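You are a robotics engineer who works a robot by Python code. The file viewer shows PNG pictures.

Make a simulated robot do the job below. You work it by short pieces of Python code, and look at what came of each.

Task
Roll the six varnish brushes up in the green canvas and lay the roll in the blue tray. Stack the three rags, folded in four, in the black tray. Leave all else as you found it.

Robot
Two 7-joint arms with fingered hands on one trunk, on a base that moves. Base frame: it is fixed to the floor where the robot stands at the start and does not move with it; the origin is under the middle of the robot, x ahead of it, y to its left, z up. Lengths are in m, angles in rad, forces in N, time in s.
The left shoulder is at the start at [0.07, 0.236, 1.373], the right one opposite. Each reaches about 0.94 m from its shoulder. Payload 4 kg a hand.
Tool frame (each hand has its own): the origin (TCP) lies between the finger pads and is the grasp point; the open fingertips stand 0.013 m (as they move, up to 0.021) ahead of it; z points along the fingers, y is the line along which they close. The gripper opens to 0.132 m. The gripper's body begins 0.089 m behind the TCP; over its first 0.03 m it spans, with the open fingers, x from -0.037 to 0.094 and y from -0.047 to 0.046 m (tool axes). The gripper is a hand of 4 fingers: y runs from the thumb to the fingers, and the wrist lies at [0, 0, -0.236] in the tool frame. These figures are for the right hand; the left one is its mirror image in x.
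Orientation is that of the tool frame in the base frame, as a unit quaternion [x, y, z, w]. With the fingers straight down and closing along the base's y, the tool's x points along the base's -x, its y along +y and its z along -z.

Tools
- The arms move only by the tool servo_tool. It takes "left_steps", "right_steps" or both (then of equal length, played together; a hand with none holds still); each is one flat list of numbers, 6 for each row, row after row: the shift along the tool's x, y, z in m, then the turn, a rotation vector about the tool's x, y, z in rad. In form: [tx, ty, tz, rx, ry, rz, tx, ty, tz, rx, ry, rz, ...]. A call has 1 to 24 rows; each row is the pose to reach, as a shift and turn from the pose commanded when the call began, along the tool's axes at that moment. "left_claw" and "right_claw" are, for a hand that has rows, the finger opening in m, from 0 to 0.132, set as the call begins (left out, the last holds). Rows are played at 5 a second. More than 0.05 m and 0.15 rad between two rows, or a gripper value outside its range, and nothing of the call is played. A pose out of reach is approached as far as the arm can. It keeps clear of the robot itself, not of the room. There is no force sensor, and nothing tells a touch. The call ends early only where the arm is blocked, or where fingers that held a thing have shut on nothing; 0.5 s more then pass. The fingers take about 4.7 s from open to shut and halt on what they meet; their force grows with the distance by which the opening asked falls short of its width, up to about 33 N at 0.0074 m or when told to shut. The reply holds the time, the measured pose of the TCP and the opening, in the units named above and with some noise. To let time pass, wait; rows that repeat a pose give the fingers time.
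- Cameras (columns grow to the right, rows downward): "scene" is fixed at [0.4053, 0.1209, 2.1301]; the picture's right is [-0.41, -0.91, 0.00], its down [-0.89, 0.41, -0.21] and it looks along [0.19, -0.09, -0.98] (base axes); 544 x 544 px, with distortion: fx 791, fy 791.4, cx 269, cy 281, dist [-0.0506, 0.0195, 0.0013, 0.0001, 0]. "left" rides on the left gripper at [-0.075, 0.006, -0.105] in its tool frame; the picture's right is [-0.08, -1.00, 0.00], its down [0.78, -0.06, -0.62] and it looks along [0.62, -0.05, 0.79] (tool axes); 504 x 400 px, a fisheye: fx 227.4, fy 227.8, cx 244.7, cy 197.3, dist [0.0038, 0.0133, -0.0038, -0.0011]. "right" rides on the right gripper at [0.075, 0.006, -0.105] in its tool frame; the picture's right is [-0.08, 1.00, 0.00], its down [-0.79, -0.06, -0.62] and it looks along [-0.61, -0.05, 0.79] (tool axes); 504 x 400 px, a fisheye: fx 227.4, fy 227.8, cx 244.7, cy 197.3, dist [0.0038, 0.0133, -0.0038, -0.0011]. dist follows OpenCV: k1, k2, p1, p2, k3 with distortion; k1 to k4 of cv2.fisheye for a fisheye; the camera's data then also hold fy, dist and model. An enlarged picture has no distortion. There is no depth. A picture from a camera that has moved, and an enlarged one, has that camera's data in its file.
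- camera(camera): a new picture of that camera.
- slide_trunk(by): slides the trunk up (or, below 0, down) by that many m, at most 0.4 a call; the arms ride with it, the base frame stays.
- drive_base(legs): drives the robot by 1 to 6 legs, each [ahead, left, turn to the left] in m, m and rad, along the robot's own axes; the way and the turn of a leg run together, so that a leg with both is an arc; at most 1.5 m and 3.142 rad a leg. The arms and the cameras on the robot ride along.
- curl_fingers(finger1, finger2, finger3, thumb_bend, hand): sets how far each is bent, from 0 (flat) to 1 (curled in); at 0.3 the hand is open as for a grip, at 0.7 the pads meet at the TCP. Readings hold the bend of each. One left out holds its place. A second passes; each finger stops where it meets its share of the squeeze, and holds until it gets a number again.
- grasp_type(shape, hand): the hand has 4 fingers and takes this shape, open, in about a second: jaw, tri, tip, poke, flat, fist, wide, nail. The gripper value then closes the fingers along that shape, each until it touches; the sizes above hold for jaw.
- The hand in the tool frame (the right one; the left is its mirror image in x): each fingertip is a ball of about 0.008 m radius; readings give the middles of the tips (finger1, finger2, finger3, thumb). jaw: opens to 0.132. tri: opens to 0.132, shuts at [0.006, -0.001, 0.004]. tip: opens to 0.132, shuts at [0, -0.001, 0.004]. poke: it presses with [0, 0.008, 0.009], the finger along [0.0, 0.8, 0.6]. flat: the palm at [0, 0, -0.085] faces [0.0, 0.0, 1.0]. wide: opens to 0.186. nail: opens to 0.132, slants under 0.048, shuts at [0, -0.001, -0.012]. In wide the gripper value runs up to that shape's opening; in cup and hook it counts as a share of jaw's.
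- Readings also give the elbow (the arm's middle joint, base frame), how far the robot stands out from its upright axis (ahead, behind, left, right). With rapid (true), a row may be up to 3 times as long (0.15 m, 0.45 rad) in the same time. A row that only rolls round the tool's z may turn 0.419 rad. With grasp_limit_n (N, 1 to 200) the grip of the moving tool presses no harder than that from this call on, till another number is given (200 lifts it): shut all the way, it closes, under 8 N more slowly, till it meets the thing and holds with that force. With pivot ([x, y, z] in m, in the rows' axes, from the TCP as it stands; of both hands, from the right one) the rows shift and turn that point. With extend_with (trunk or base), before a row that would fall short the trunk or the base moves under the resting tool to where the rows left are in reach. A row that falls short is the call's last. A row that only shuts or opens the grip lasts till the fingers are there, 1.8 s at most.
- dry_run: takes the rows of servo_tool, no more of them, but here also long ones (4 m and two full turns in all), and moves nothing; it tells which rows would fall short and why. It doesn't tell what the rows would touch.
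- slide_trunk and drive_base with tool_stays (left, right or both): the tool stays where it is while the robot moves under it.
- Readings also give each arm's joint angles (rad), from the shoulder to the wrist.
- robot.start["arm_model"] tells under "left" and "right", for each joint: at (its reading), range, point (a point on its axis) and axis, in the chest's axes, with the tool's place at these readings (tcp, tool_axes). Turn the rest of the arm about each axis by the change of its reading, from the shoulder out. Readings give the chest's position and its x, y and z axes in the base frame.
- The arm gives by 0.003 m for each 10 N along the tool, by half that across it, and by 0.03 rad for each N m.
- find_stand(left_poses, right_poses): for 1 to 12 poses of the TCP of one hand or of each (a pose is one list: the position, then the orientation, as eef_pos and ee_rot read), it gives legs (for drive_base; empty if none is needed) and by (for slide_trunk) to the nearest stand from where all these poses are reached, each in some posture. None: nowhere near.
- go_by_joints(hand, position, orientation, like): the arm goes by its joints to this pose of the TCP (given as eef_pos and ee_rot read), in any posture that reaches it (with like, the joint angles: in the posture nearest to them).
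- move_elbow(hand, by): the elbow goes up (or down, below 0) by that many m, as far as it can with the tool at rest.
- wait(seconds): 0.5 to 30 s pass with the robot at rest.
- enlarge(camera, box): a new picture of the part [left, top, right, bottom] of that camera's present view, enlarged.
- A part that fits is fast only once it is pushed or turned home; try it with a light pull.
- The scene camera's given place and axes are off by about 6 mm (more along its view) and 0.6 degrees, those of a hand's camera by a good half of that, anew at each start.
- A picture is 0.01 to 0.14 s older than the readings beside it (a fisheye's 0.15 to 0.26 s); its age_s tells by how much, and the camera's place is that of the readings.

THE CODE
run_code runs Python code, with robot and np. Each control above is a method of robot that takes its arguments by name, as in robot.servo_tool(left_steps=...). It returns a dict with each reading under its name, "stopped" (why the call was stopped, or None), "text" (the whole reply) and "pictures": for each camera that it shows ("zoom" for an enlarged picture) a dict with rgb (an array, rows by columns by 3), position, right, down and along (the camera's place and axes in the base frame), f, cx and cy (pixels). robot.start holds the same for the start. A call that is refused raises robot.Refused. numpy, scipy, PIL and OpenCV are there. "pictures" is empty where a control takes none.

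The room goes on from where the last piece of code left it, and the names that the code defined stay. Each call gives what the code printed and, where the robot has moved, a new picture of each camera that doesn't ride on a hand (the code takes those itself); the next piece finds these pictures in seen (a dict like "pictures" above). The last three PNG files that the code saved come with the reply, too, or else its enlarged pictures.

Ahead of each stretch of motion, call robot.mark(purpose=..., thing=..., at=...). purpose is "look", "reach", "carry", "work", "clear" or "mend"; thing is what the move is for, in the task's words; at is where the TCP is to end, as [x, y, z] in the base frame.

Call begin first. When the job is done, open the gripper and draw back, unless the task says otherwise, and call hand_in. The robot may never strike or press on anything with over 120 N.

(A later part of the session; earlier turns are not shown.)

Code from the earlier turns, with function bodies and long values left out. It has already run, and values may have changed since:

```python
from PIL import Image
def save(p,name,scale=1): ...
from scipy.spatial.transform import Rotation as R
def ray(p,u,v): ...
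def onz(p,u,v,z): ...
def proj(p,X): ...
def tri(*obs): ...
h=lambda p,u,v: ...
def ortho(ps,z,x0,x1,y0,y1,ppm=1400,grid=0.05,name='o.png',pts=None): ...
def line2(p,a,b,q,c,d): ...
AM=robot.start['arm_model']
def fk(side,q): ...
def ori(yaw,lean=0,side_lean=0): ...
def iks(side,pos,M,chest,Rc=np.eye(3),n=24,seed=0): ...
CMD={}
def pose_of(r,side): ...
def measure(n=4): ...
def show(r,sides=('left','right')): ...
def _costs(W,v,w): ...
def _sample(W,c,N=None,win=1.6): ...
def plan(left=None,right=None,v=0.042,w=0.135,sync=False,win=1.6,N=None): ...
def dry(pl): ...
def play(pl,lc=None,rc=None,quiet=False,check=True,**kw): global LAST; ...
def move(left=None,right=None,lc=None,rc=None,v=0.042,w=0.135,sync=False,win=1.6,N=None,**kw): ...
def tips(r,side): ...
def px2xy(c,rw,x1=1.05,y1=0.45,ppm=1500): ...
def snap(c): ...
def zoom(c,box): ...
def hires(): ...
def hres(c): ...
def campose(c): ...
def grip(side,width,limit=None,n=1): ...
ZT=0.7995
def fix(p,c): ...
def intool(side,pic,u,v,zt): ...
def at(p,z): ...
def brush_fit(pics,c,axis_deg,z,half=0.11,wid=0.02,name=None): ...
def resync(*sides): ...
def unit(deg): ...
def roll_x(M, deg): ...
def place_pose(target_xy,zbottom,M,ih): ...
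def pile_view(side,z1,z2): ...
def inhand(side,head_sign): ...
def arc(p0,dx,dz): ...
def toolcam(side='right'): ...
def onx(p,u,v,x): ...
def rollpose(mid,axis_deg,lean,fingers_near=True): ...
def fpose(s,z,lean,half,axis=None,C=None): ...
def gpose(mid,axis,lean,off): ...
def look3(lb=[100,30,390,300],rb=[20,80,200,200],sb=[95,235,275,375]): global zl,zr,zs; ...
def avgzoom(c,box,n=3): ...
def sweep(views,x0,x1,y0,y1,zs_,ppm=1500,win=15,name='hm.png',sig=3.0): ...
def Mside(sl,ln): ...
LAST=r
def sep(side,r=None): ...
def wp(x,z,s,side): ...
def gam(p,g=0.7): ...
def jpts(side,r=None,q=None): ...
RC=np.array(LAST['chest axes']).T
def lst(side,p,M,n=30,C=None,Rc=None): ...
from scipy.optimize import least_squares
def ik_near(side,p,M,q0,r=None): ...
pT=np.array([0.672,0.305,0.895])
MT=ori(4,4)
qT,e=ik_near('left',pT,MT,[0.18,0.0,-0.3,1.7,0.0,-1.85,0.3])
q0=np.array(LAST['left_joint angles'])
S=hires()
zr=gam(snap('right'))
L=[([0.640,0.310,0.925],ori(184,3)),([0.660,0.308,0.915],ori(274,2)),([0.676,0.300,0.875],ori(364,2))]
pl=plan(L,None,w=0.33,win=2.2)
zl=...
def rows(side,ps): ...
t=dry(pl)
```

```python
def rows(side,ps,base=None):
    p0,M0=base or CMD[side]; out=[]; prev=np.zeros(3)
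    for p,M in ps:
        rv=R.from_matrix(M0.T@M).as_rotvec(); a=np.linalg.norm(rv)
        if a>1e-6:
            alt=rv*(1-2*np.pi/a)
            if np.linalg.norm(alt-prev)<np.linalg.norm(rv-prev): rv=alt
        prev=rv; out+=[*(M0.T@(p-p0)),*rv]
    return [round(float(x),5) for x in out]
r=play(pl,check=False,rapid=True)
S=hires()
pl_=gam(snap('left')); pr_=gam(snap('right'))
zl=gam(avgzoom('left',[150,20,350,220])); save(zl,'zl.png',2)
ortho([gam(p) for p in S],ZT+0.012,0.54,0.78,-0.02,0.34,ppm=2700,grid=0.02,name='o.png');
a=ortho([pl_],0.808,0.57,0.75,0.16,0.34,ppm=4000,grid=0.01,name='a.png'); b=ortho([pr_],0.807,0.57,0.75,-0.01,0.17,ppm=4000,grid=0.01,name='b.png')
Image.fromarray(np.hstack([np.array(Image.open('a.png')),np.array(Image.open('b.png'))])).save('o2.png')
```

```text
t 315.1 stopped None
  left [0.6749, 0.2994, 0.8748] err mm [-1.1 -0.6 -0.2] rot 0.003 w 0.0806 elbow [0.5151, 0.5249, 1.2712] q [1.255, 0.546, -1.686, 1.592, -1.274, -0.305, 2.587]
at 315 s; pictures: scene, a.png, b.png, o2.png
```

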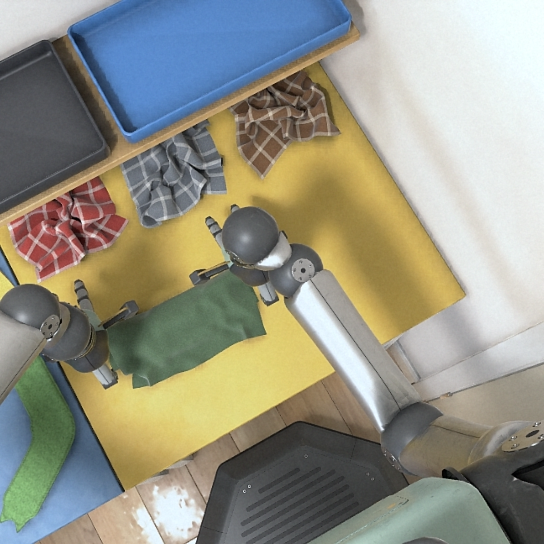

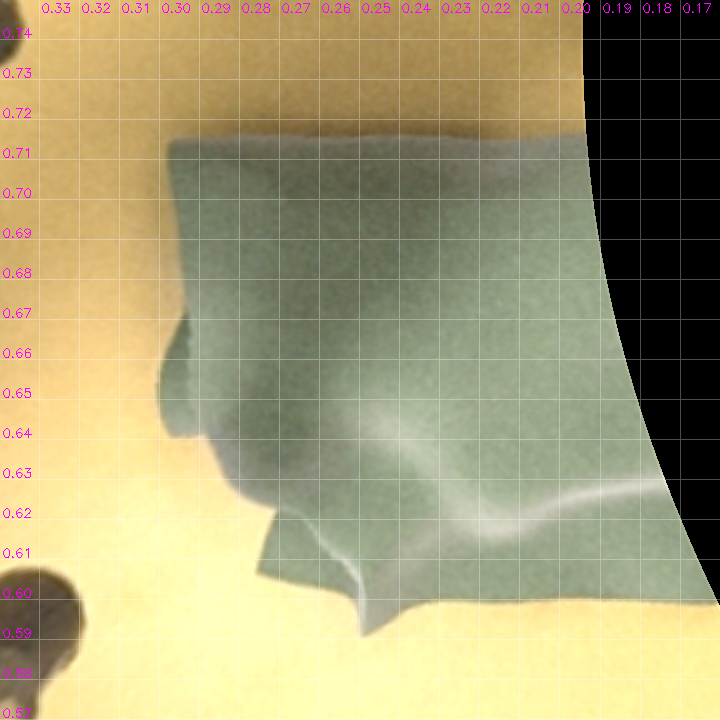

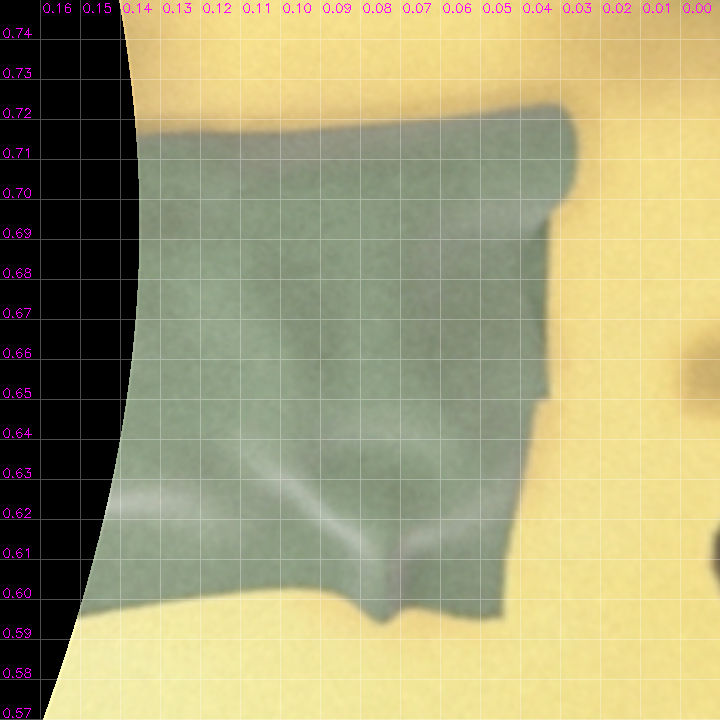

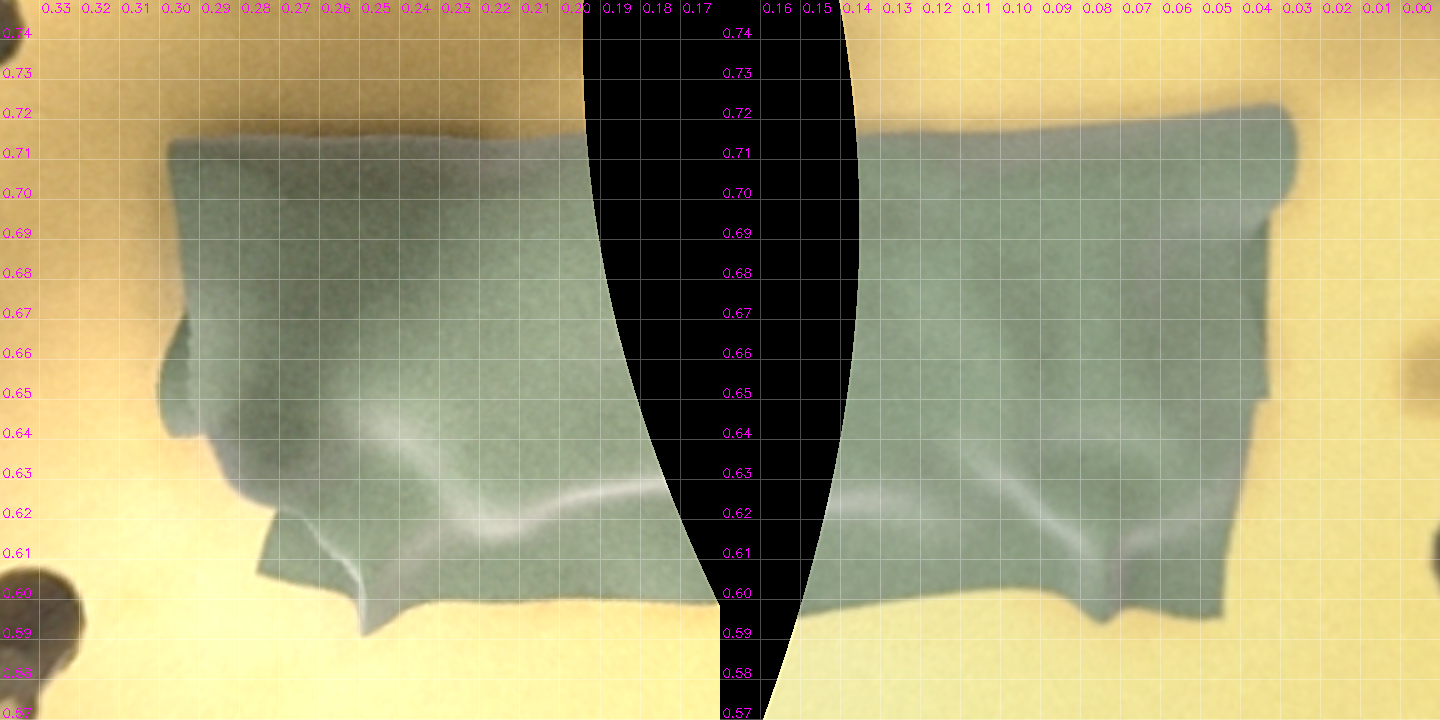

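```python
robot.mark(purpose='reach',thing='the roll: pinch its two ends',at=[0.662,0.279,0.811])
pL=np.array([0.6625,0.280,0.8112]); pR=np.array([0.668,0.0475,0.8115]); ML=ori(2,1); MR=ori(4,1)
r=move([(pL+[0,0.003,0.030],ML,0.012),(pL+[0,0,0.007],None,0.010),(pL,None,0.004)],[(pR+[0,-0.003,0.030],MR,0.012),(pR+[0,0,0.007],None,0.010),(pR,None,0.004)],lc=0.056,rc=0.052,win=1.0,sync=True)
print(tips(r,'left').round(4)); print(tips(r,'right').round(4))
zl=gam(zoom('left',[130,60,390,280])); zr=gam(zoom('right',[110,60,370,280])); save(zl,'zl.png',1.6); save(zr,'z.png',1.6)
```

```text
t 317.4 stopped None
  left [0.6623, 0.2794, 0.8144] err mm [-0.2 -0.6  3.2] rot 0.007 w 0.0557 elbow [0.517, 0.498, 1.2391] q [1.164, 0.463, -1.744, 1.468, -1.162, -0.346, 2.505]
  right [0.6692, 0.0473, 0.8138] err mm [ 1.2 -0.2  2.3] rot 0.004 w 0.0518 elbow [0.331, -0.0879, 1.0319] q [0.106, -0.058, -0.246, 1.595, -0.29, -1.695, 0.541]
[[0.7664 0.2606 0.828 ]
 [0.6985 0.281  0.8101]
 [0.7647 0.3064 0.8299]
 [0.6251 0.2776 0.8114]]
[[0.7705 0.0774 0.8297]
 [0.7027 0.0494 0.8098]
 [0.772  0.0315 0.8277]
 [0.6341 0.0445 0.8099]]
at 317 s; pictures: scene, zl.png, z.png
```

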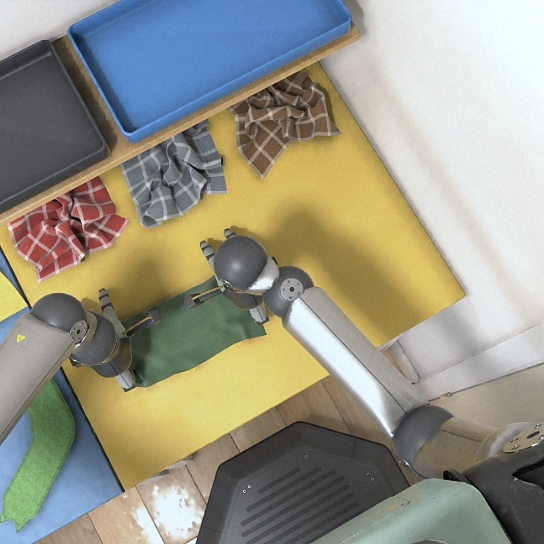

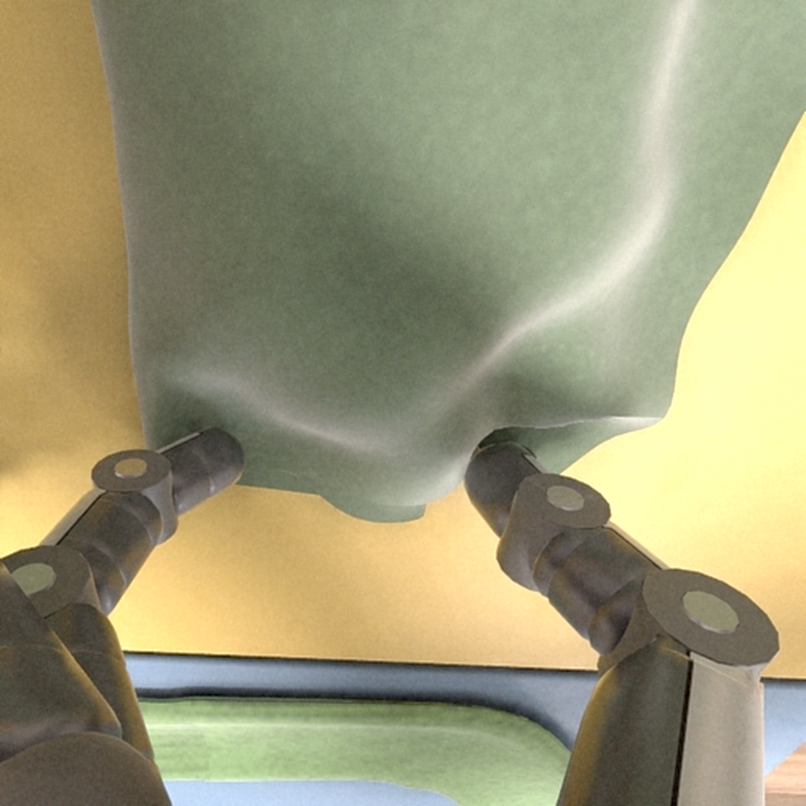

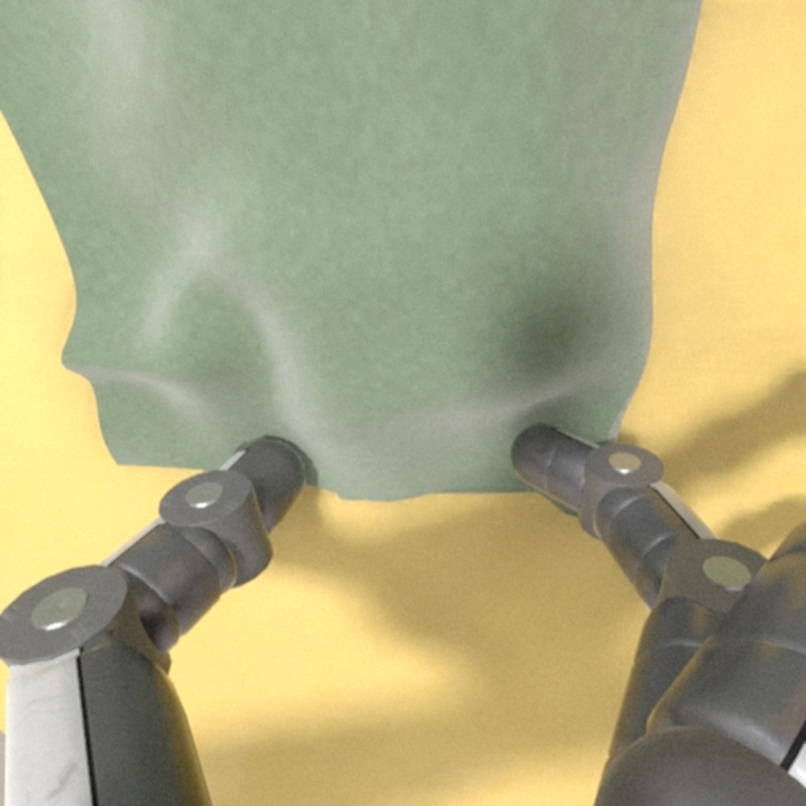

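```python
qL=pL+[0.002,-0.005,0]; qR=pR+[0.002,0.005,0]
r=move([(qL,None,None,9),(qL,None,None,1)],[(qR,None,None,9),(qR,None,None,1)],lc=0,rc=0,win=1.0,grasp_limit_n=20)
print(sep('left'),sep('right'))
zl=gam(zoom('left',[130,60,390,280])); zr=gam(zoom('right',[110,60,370,280])); save(zl,'zl.png',2); save(zr,'z.png',2)
zs=gam(zoom('scene',[70,230,290,420])); save(zs,'s.png',2)
```

```text
t 323.1 stopped None
  left [0.6639, 0.2754, 0.8145] err mm [-0.6  0.4  3.3] rot 0.005 w 0.0062 elbow [0.518, 0.4949, 1.2389] q [1.162, 0.454, -1.742, 1.459, -1.164, -0.344, 2.503]
  right [0.6705, 0.0516, 0.8141] err mm [ 0.5 -0.9  2.6] rot 0.004 w 0.0025 elbow [0.3341, -0.0868, 1.0323] q [0.117, -0.059, -0.257, 1.583, -0.284, -1.695, 0.548]
0.0191 0.0199
at 325 s; pictures: scene, zl.png, z.png, s.png
```

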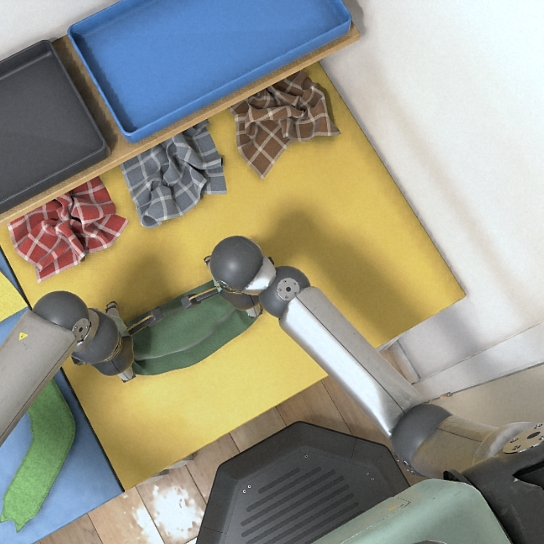

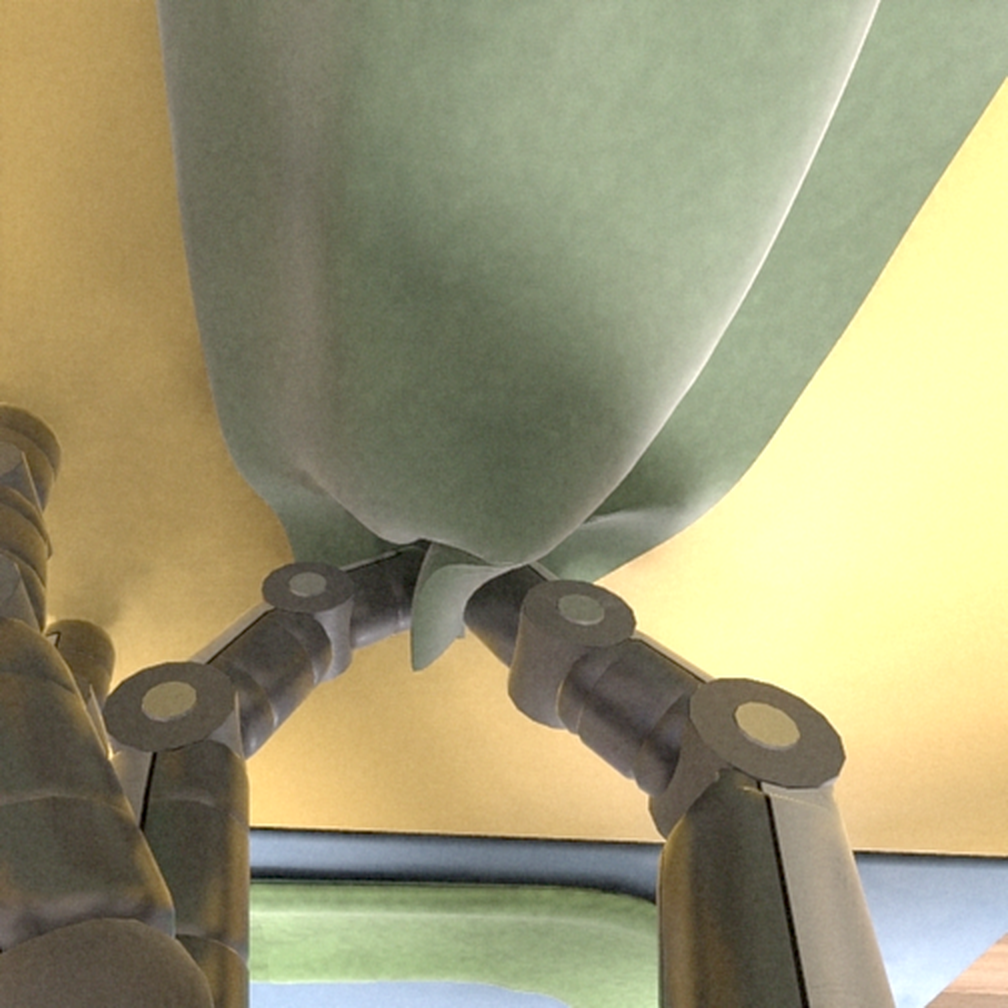

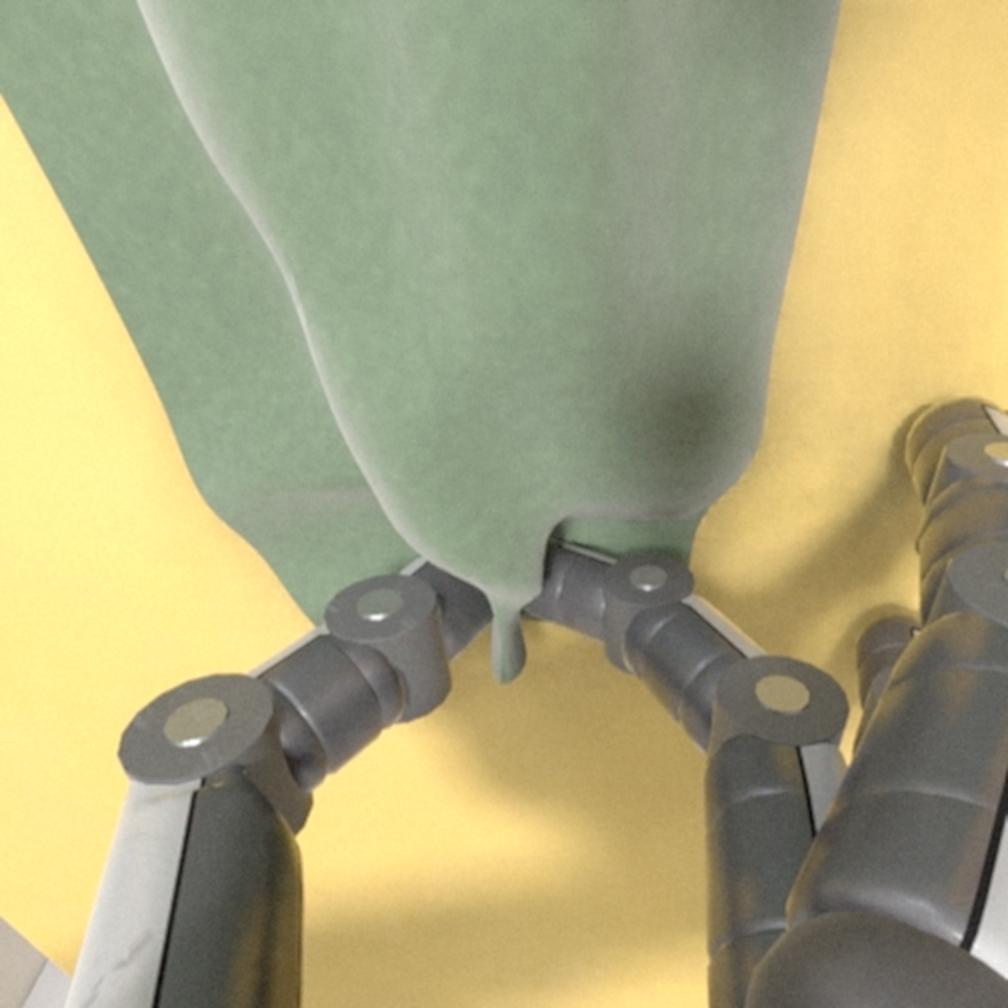

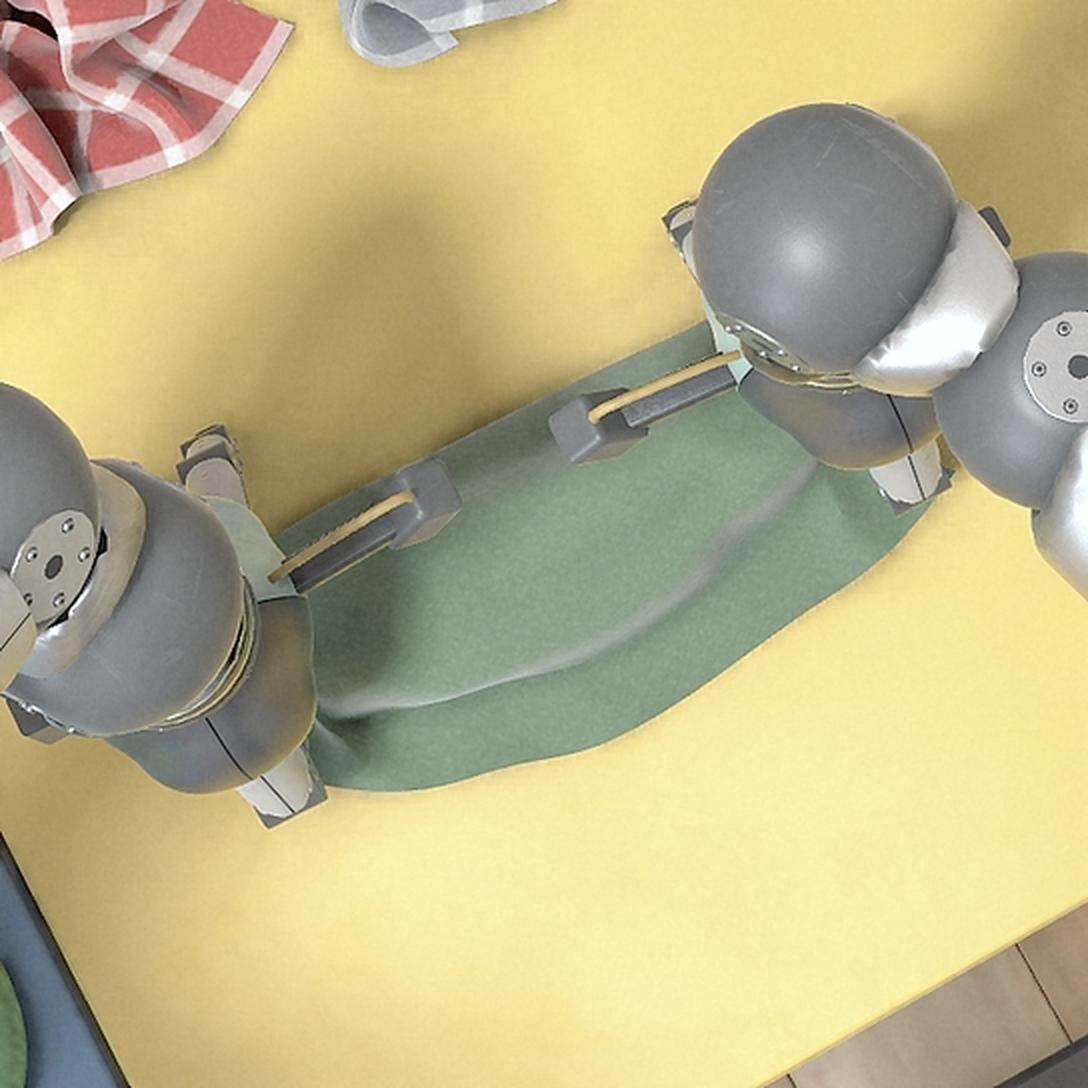

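```python
robot.mark(purpose='carry',thing='the roll',at=[0.674,0.274,0.855])
r=move([(qL+[0.001,0,0.012],None,0.006),(qL+[0.010,-0.001,0.044],None,0.008)],[(qR+[0.001,0,0.012],None,0.006),(qR+[0.010,0.001,0.044],None,0.008)],win=1.2,sync=True)
print(sep('left'),sep('right'))
zl=gam(snap('left')); zr=gam(snap('right')); save(zl,'zl.png',2); save(zr,'z.png',2)
zs=gam(zoom('scene',[70,230,290,420])); save(zs,'s.png',2)
```

```text
t 327.6 stopped None
  left [0.6744, 0.2736, 0.8553] err mm [-0.1 -0.4  0.1] rot 0.003 w 0.0056 elbow [0.5241, 0.5001, 1.258] q [1.22, 0.468, -1.693, 1.518, -1.257, -0.318, 2.555]
  right [0.6805, 0.053, 0.8544] err mm [ 0.5 -0.5 -1.1] rot 0.004 w 0.0025 elbow [0.3431, -0.0748, 1.0351] q [0.143, -0.094, -0.23, 1.655, -0.283, -1.803, 0.52]
0.0184 0.0199
at 329 s; pictures: scene, zl.png, z.png, s.png
```

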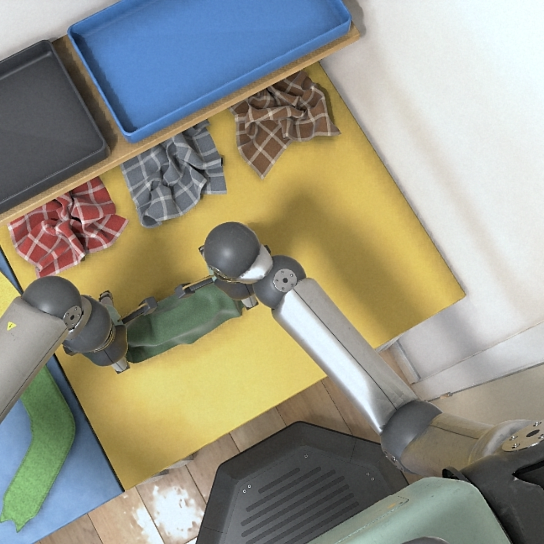

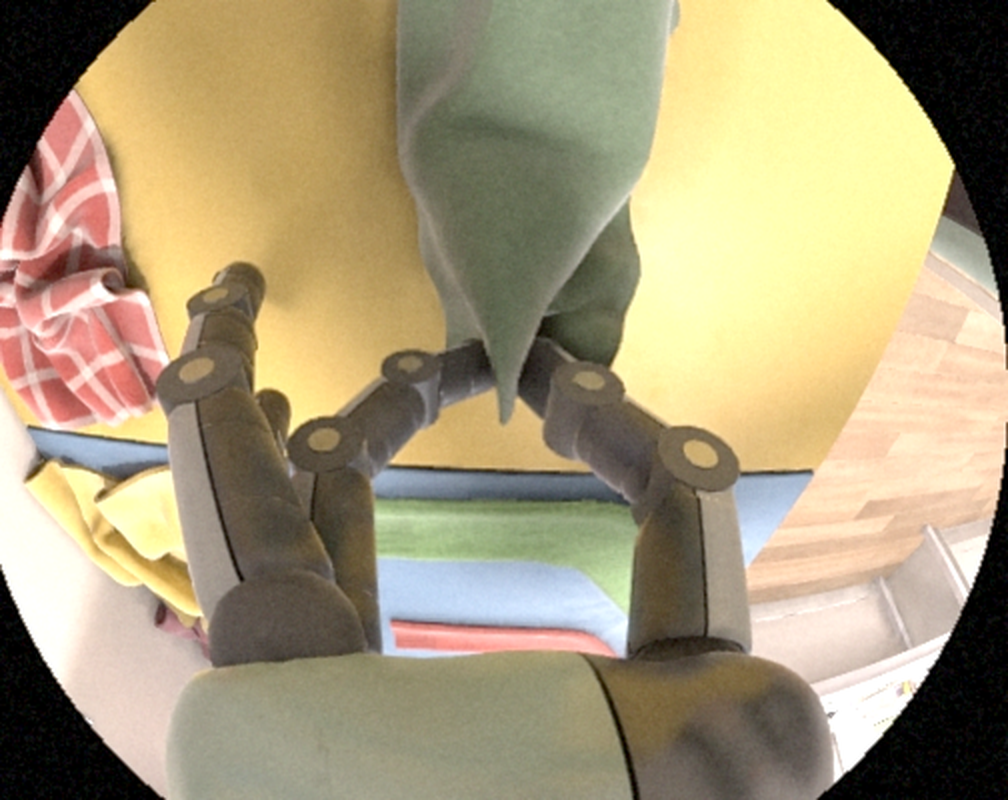

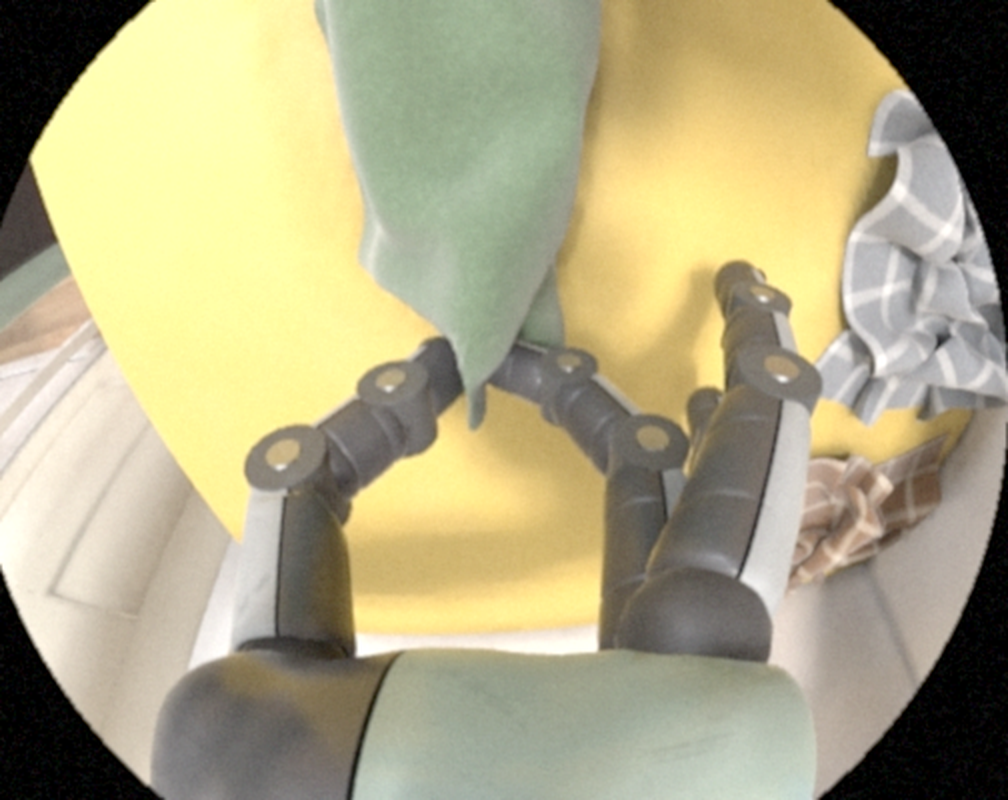

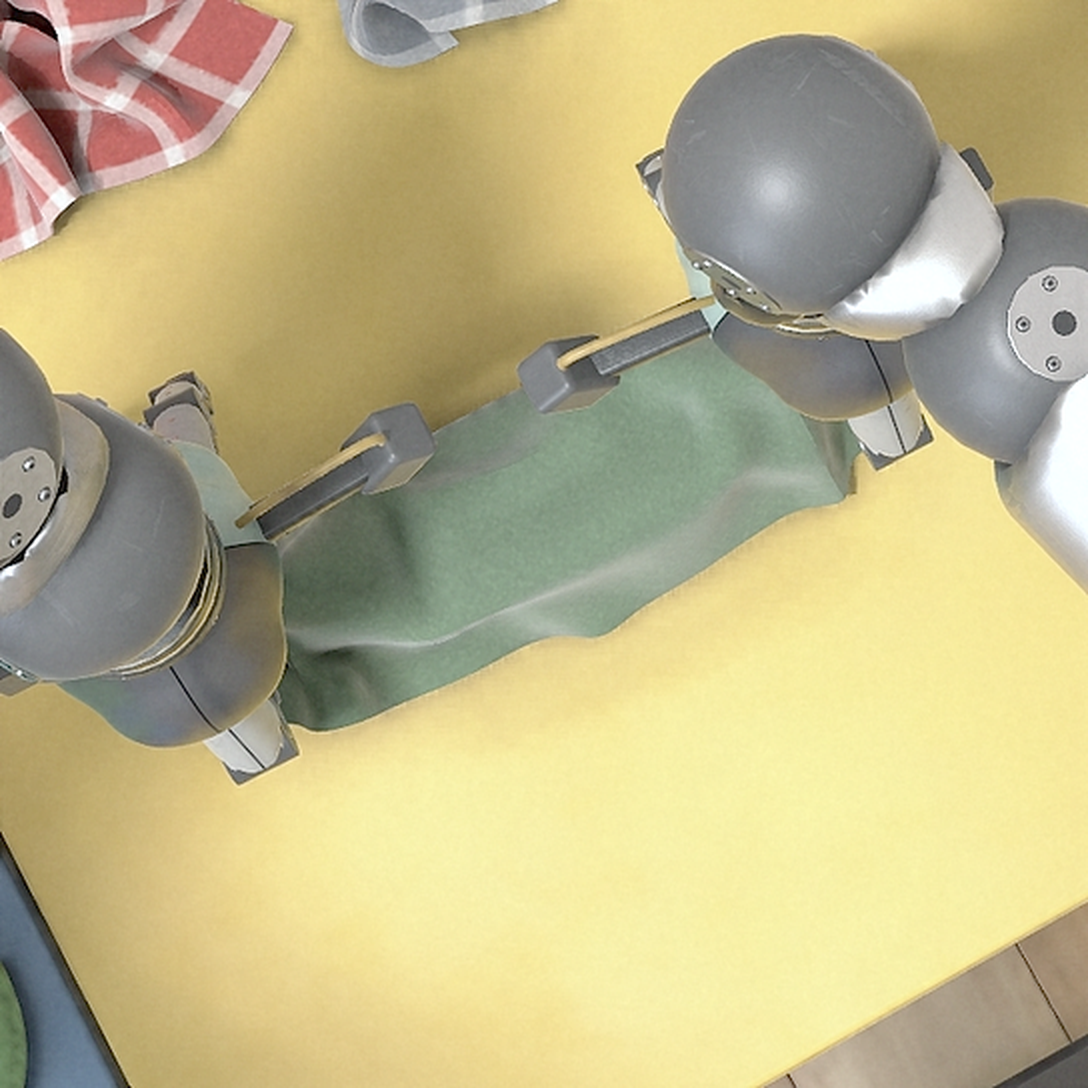

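```python
pL0=CMD['left'][0].copy(); pR0=CMD['right'][0].copy()
r=move([(pL0+[0,0,0.03],None,0.008),(pL0+[-0.002,-0.004,0.065],None,0.010)],[(pR0+[0,0,0.03],None,0.008),(pR0+[0.0,-0.004,0.065],None,0.010)],win=1.4,sync=True)
print(sep('left'),sep('right'))
zl=gam(snap('left')); zr=gam(snap('right')); save(zl,'zl.png',2); save(zr,'z.png',2)
zs=gam(zoom('scene',[70,230,290,420])); save(zs,'s.png',2)
```

```text
t 333.8 stopped None
  left [0.6719, 0.2698, 0.9202] err mm [-0.6 -0.2 -0. ] rot 0.006 w 0.0056 elbow [0.5369, 0.5069, 1.3169] q [1.419, 0.485, -1.792, 1.674, -1.286, -0.187, 2.716]
  right [0.6803, 0.0483, 0.9194] err mm [ 0.3 -1.2 -1.1] rot 0.004 w 0.0025 elbow [0.3508, -0.06, 1.0391] q [0.173, -0.138, -0.201, 1.794, -0.269, -1.983, 0.473]
0.0184 0.0199
at 335 s; pictures: scene, zl.png, z.png, s.png
```

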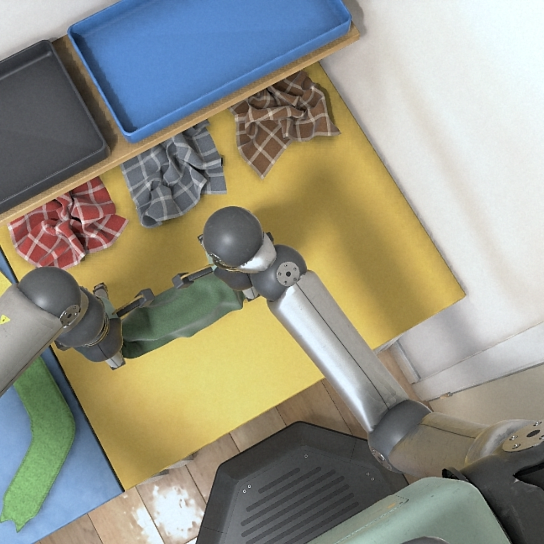

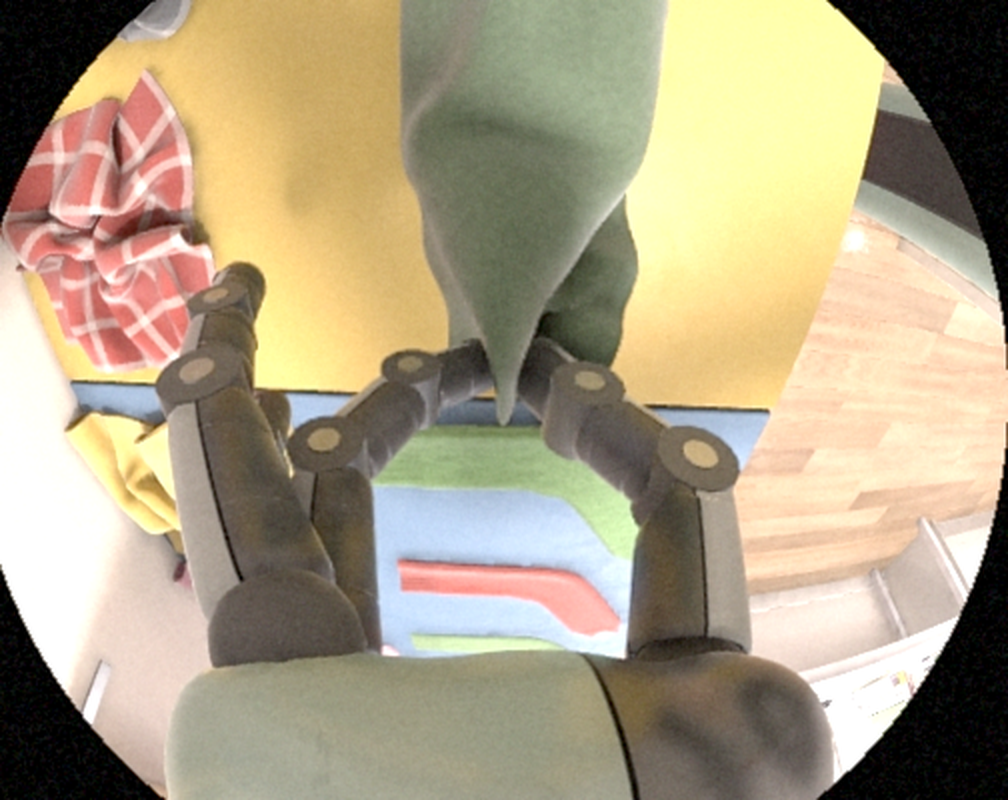

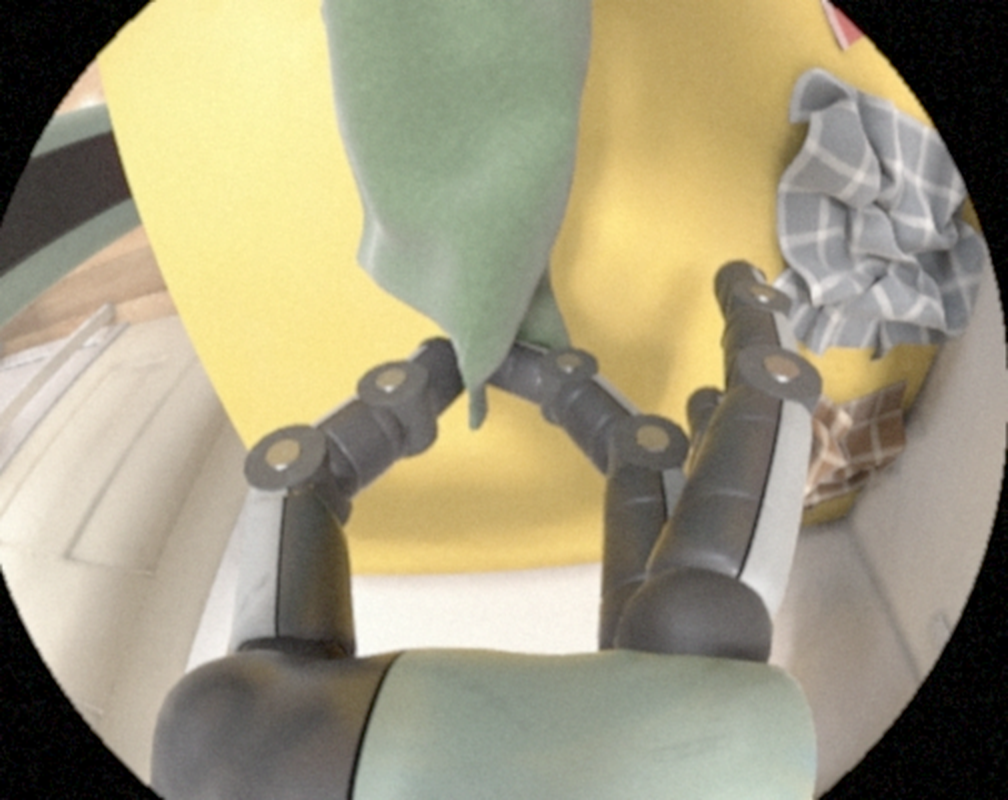

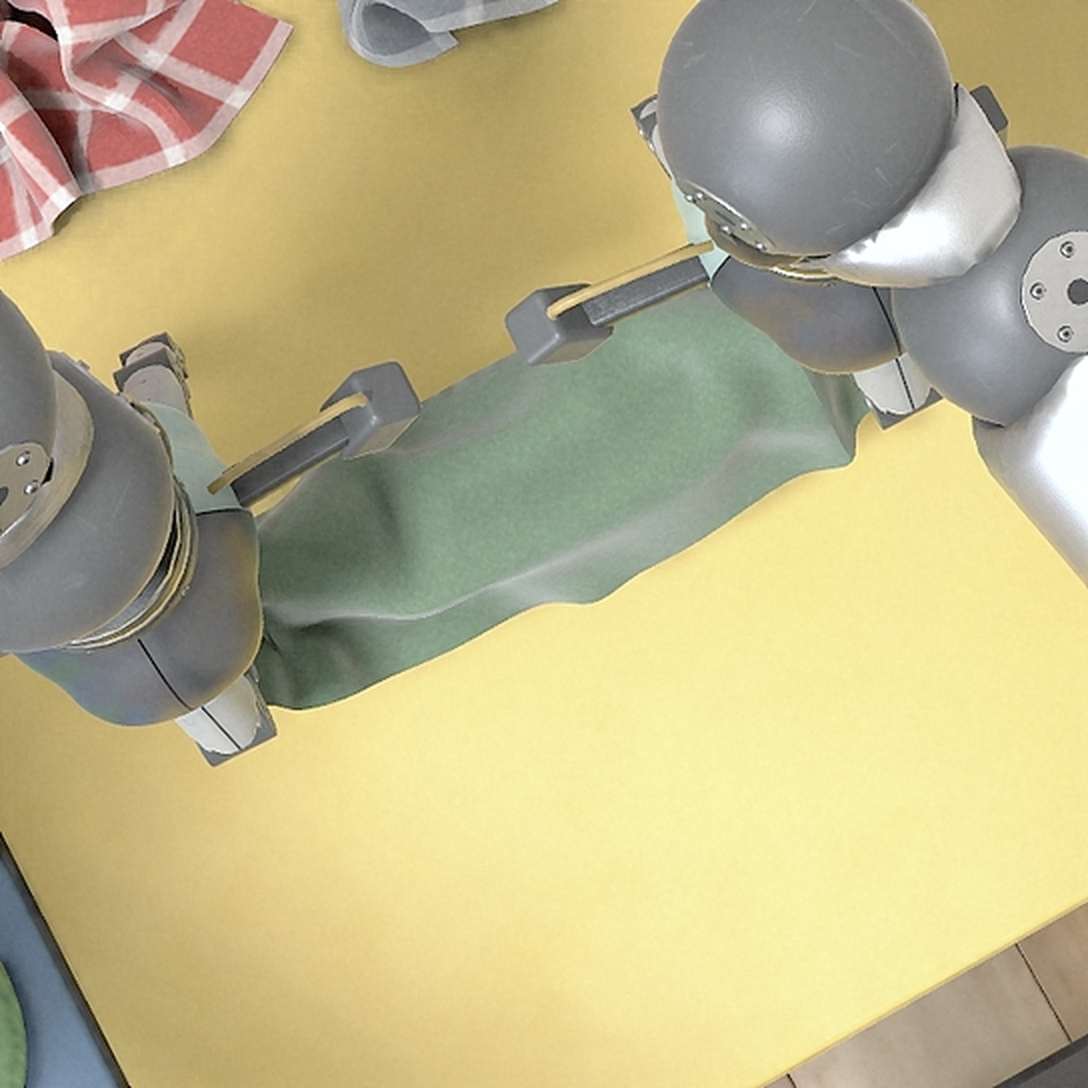

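```python
def both(c,lean,sl,sr=0,d=0.2215,yaw=4.3):
    e=unit(yaw+90); c=np.array(c,float)
    return (c+e*d/2,ori(yaw,lean,sl)),(c-e*d/2,ori(yaw,lean,sr))
Wp=[both([0.682,0.125,1.00],14,5,2),both([0.715,0.035,1.14],30,12,4),both([0.79,-0.03,1.225],42,18,5),both([0.92,-0.045,1.225],45,22,5),both([0.993,-0.045,1.192],45,22,5)]
pl=plan([w[0] for w in Wp],[w[1] for w in Wp],v=0.022,win=3,sync=True); t=dry(pl); print(len(pl['left']),t)
for s in ('left','right'):
    q=np.array(LAST[s+'_joint angles'])
    for p,M in pl[s][::4]+pl[s][-1:]:
        q,e=ik_near(s,p,M,q); P,_=jpts(s,q=q); print(s,p.round(3),q.round(2),'elbow',P[3].round(2),'w',P[4].round(2),round(e,4))
```

```text
31 left hand would fall short: row 6, 7, 8, 9, 10, 11, 12, 13, 14, 15, 16 (row 6: joint 5, 7 at its end (1 is at the shoulder); short by 0.011 m and 0.017 rad; another posture of the arm reaches the last pose; with extend_with the robot looks for a place from which the rows are in reach)
right hand would fall short: row 6, 7, 8, 9, 10, 11, 12, 13, 14, 15 (row 6: joint 6 at its end (1 is at the shoulder); short by 0.041 m and 0.07 rad; another posture of the arm reaches the last pose; with extend_with the robot looks for a place from which the rows are in reach)
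left fingertips at the last pose, as now bent (base frame): [[1.042, 0.068, 1.25], [0.991, 0.067, 1.195], [1.039, 0.111, 1.233], [0.979, 0.061, 1.183]]
right fingertips at the last pose, as now bent (base frame): [[1.057, -0.125, 1.242], [1.01, -0.156, 1.194], [1.06, -0.171, 1.245], [0.996, -0.158, 1.182]]
left [0.673 0.268 0.924] [ 1.42  0.49 -1.79  1.67 -1.28 -0.18  2.71] elbow [0.54 0.51 1.32] w [0.68 0.28 1.24] 0.0
left [0.674 0.24  0.988] [ 1.5   0.54 -1.72  1.92 -1.29 -0.31  2.92] elbow [0.53 0.52 1.34] w [0.63 0.27 1.3 ] 0.0
left [0.688 0.197 1.06 ] [ 1.42  0.51 -1.45  2.   -1.47 -0.43  3.  ] elbow [0.53 0.52 1.33] w [0.61 0.25 1.35] 0.012
left [0.706 0.152 1.13 ] [ 1.47  0.46 -1.35  1.99 -1.47 -0.47  3.  ] elbow [0.55 0.5  1.35] w [0.61 0.23 1.4 ] 0.034
left [0.749 0.108 1.188] [ 1.51  0.34 -1.28  1.88 -1.47 -0.57  3.  ] elbow [0.56 0.46 1.36] w [0.62 0.2  1.44] 0.0346
left [0.811 0.077 1.225] [ 1.53  0.2  -1.24  1.69 -1.47 -0.7   3.  ] elbow [0.57 0.42 1.37] w [0.65 0.16 1.46] 0.0094
left [0.896 0.068 1.224] [ 1.55  0.15 -1.3   1.41 -1.19 -0.68  2.73] elbow [0.58 0.4  1.37] w [0.71 0.16 1.44] 0.0
left [0.972 0.065 1.198] [ 1.55  0.06 -1.39  1.07 -0.94 -0.55  2.47] elbow [0.58 0.37 1.37] w [0.77 0.16 1.41] 0.0
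left [0.985 0.065 1.192] [ 1.55  0.04 -1.4   1.   -0.9  -0.52  2.43] elbow [0.58 0.36 1.37] w [0.78 0.16 1.4 ] 0.0
right [0.68  0.048 0.924] [ 0.18 -0.14 -0.2   1.79 -0.27 -1.98  0.47] elbow [ 0.35 -0.06  1.04] w [0.61 0.01 1.13] 0.0
right [0.689 0.019 0.988] [ 0.17 -0.03 -0.26  2.02 -0.16 -2.01  0.4 ] elbow [ 0.35 -0.09  1.04] w [ 0.59 -0.01  1.17] 0.0001
right [ 0.704 -0.024  1.06 ] [ 0.2   0.09 -0.26  2.2  -0.   -2.01  0.25] elbow [ 0.37 -0.14  1.04] w [ 0.57 -0.05  1.22] 0.0097
right [ 0.723 -0.069  1.13 ] [ 0.25  0.1  -0.13  2.31  0.   -2.01  0.12] elbow [ 0.38 -0.14  1.04] w [ 0.56 -0.08  1.26] 0.0166
right [ 0.766 -0.112  1.188] [ 0.4   0.06  0.02  2.27  0.   -2.01 -0.05] elbow [ 0.43 -0.13  1.07] w [ 0.59 -0.11  1.3 ] 0.0071
right [ 0.828 -0.144  1.225] [ 0.55  0.05  0.11  2.11  0.01 -1.92 -0.17] elbow [ 0.48 -0.12  1.09] w [ 0.63 -0.14  1.33] 0.0
right [ 0.913 -0.153  1.224] [ 0.68  0.05  0.13  1.83  0.   -1.73 -0.19] elbow [ 0.51 -0.12  1.12] w [ 0.7  -0.14  1.33] 0.0
right [ 0.988 -0.155  1.198] [ 0.78  0.06  0.13  1.52  0.   -1.52 -0.19] elbow [ 0.53 -0.13  1.15] w [ 0.76 -0.15  1.31] 0.0
right [ 1.001 -0.155  1.192] [ 0.8   0.06  0.12  1.46  0.   -1.48 -0.19] elbow [ 0.54 -0.13  1.15] w [ 0.77 -0.15  1.31] 0.0
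at 335 s; pictures: scene
```

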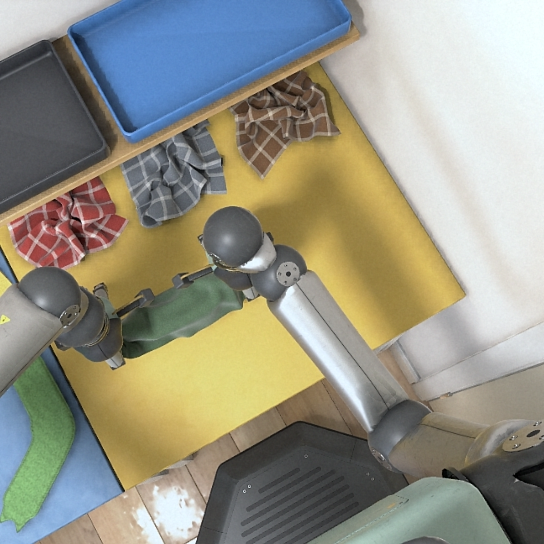

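```python
def check(pl,verbose=False):
    out={}
    for s in pl:
        q=np.array(LAST[s+'_joint angles']); worst=0; mm=9; ey=9
        lo,hi=np.array(AM[s]['range']).T
        for p,M in pl[s][::2]+pl[s][-1:]:
            q,e=ik_near(s,p,M,q); worst=max(worst,e); mm=min(mm,np.min(np.minimum(q-lo,hi-q))); P,_=jpts(s,q=q); ey=min(ey,P[3][1])
            if verbose: print(s,p.round(3),q.round(2),P[3].round(2),round(e,4))
        out[s]=(round(worst,4),round(mm,2),round(ey,2))
    return out
def both(c,lean,sl,sr=0,d=0.2215,yaw=4.3,ll=None,yl=0):
    e=unit(yaw+90); c=np.array(c,float)
    return (c+e*d/2,ori(yaw+yl,lean if ll is None else ll,sl)),(c-e*d/2,ori(yaw,lean,sr))
for (ln,sl,yl,ll) in [(50,25,0,50),(50,35,0,50),(50,35,-12,50),(50,35,-12,35),(50,42,-15,40)]:
    Wp=[both([0.705,0.13,0.99],ln*0.5,sl*0.45,2,ll=ll*0.5,yl=yl*0.5),both([0.750,0.07,1.11],ln*0.9,sl*0.9,4,ll=ll*0.9,yl=yl),both([0.795,0.0,1.215],ln,sl,5,ll=ll,yl=yl),both([0.92,-0.045,1.22],47,26,5),both([0.993,-0.045,1.192],45,22,5)]
    pl=plan([w[0] for w in Wp],[w[1] for w in Wp],v=0.022,win=3,sync=True); print((ln,sl,yl,ll),len(pl['left']),check(pl),dry(pl).split('\n')[0][:200])
```

```text
(50, 25, 0, 50) 29 {'left': (np.float64(0.0123), np.float64(0.0), np.float64(0.36)), 'right': (np.float64(0.0), np.float64(0.03), np.float64(-0.15))} left hand would fall short: row 12, 13, 14, 15 (row 12: joint 5, 7 at its end (1 is at the shoulder); short by 0.012 m and 0.017 rad; another posture of the arm reaches the last pose; with extend_with
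(50, 35, 0, 50) 29 {'left': (np.float64(0.0001), np.float64(0.0), np.float64(0.36)), 'right': (np.float64(0.0), np.float64(0.03), np.float64(-0.15))} every row is in reach
(50, 35, -12, 50) 29 {'left': (np.float64(0.0), np.float64(0.03), np.float64(0.36)), 'right': (np.float64(0.0), np.float64(0.03), np.float64(-0.15))} every row is in reach
(50, 35, -12, 35) 29 {'left': (np.float64(0.0), np.float64(0.13), np.float64(0.35)), 'right': (np.float64(0.0), np.float64(0.03), np.float64(-0.15))} every row is in reach
(50, 42, -15, 40) 29 {'left': (np.float64(0.0), np.float64(0.16), np.float64(0.35)), 'right': (np.float64(0.0), np.float64(0.03), np.float64(-0.15))} every row is in reach
at 335 s; pictures: scene
```

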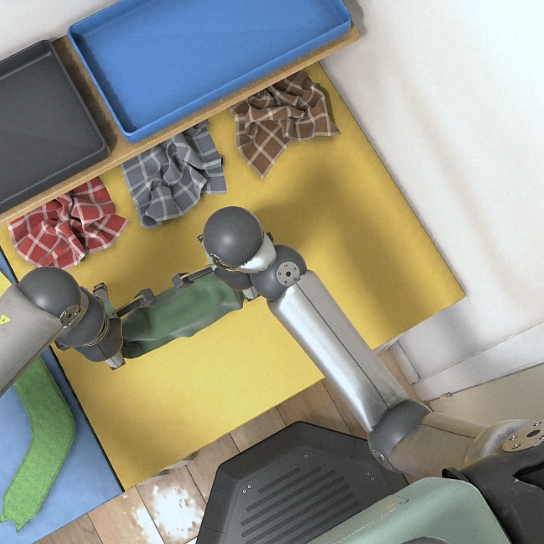

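```python
robot.mark(purpose='carry',thing='the roll: into the blue tray',at=[0.985,0.063,1.195])
Wp=[both([0.705,0.13,0.99],25,16,2,ll=21,yl=-5,d=0.219),both([0.750,0.07,1.11],45,31,4,ll=38,yl=-10,d=0.216),both([0.795,0.0,1.218],50,35,5,ll=42,yl=-10,d=0.215),both([0.92,-0.045,1.222],47,26,5,d=0.216),both([0.990,-0.045,1.195],45,22,5,d=0.217)]
pl=plan([w[0] for w in Wp],[w[1] for w in Wp],v=0.029,win=3,sync=True); print(len(pl['left']))
r=play(pl)
print(sep('left'),sep('right'))
zl=gam(snap('left')); zr=gam(snap('right')); save(zl,'zl.png',2); save(zr,'z.png',2)
zs=gam(zoom('scene',[50,0,370,220])); save(zs,'s.png',2)
```

```text
24
t 341.0 stopped None
  left [0.9817, 0.0632, 1.1959] err mm [-0.2  0.   0.9] rot 0.008 w 0.0053 elbow [0.5801, 0.361, 1.3841] q [1.595, 0.049, -1.473, 1.049, -0.911, -0.499, 2.527]
  right [0.9977, -0.154, 1.1943] err mm [-0.4 -0.8 -0.7] rot 0.006 w 0.0025 elbow [0.5347, -0.1341, 1.1512] q [0.787, 0.084, 0.138, 1.503, -0.204, -1.496, 0.003]
0.0185 0.0192
at 342 s; pictures: scene, zl.png, z.png, s.png
```

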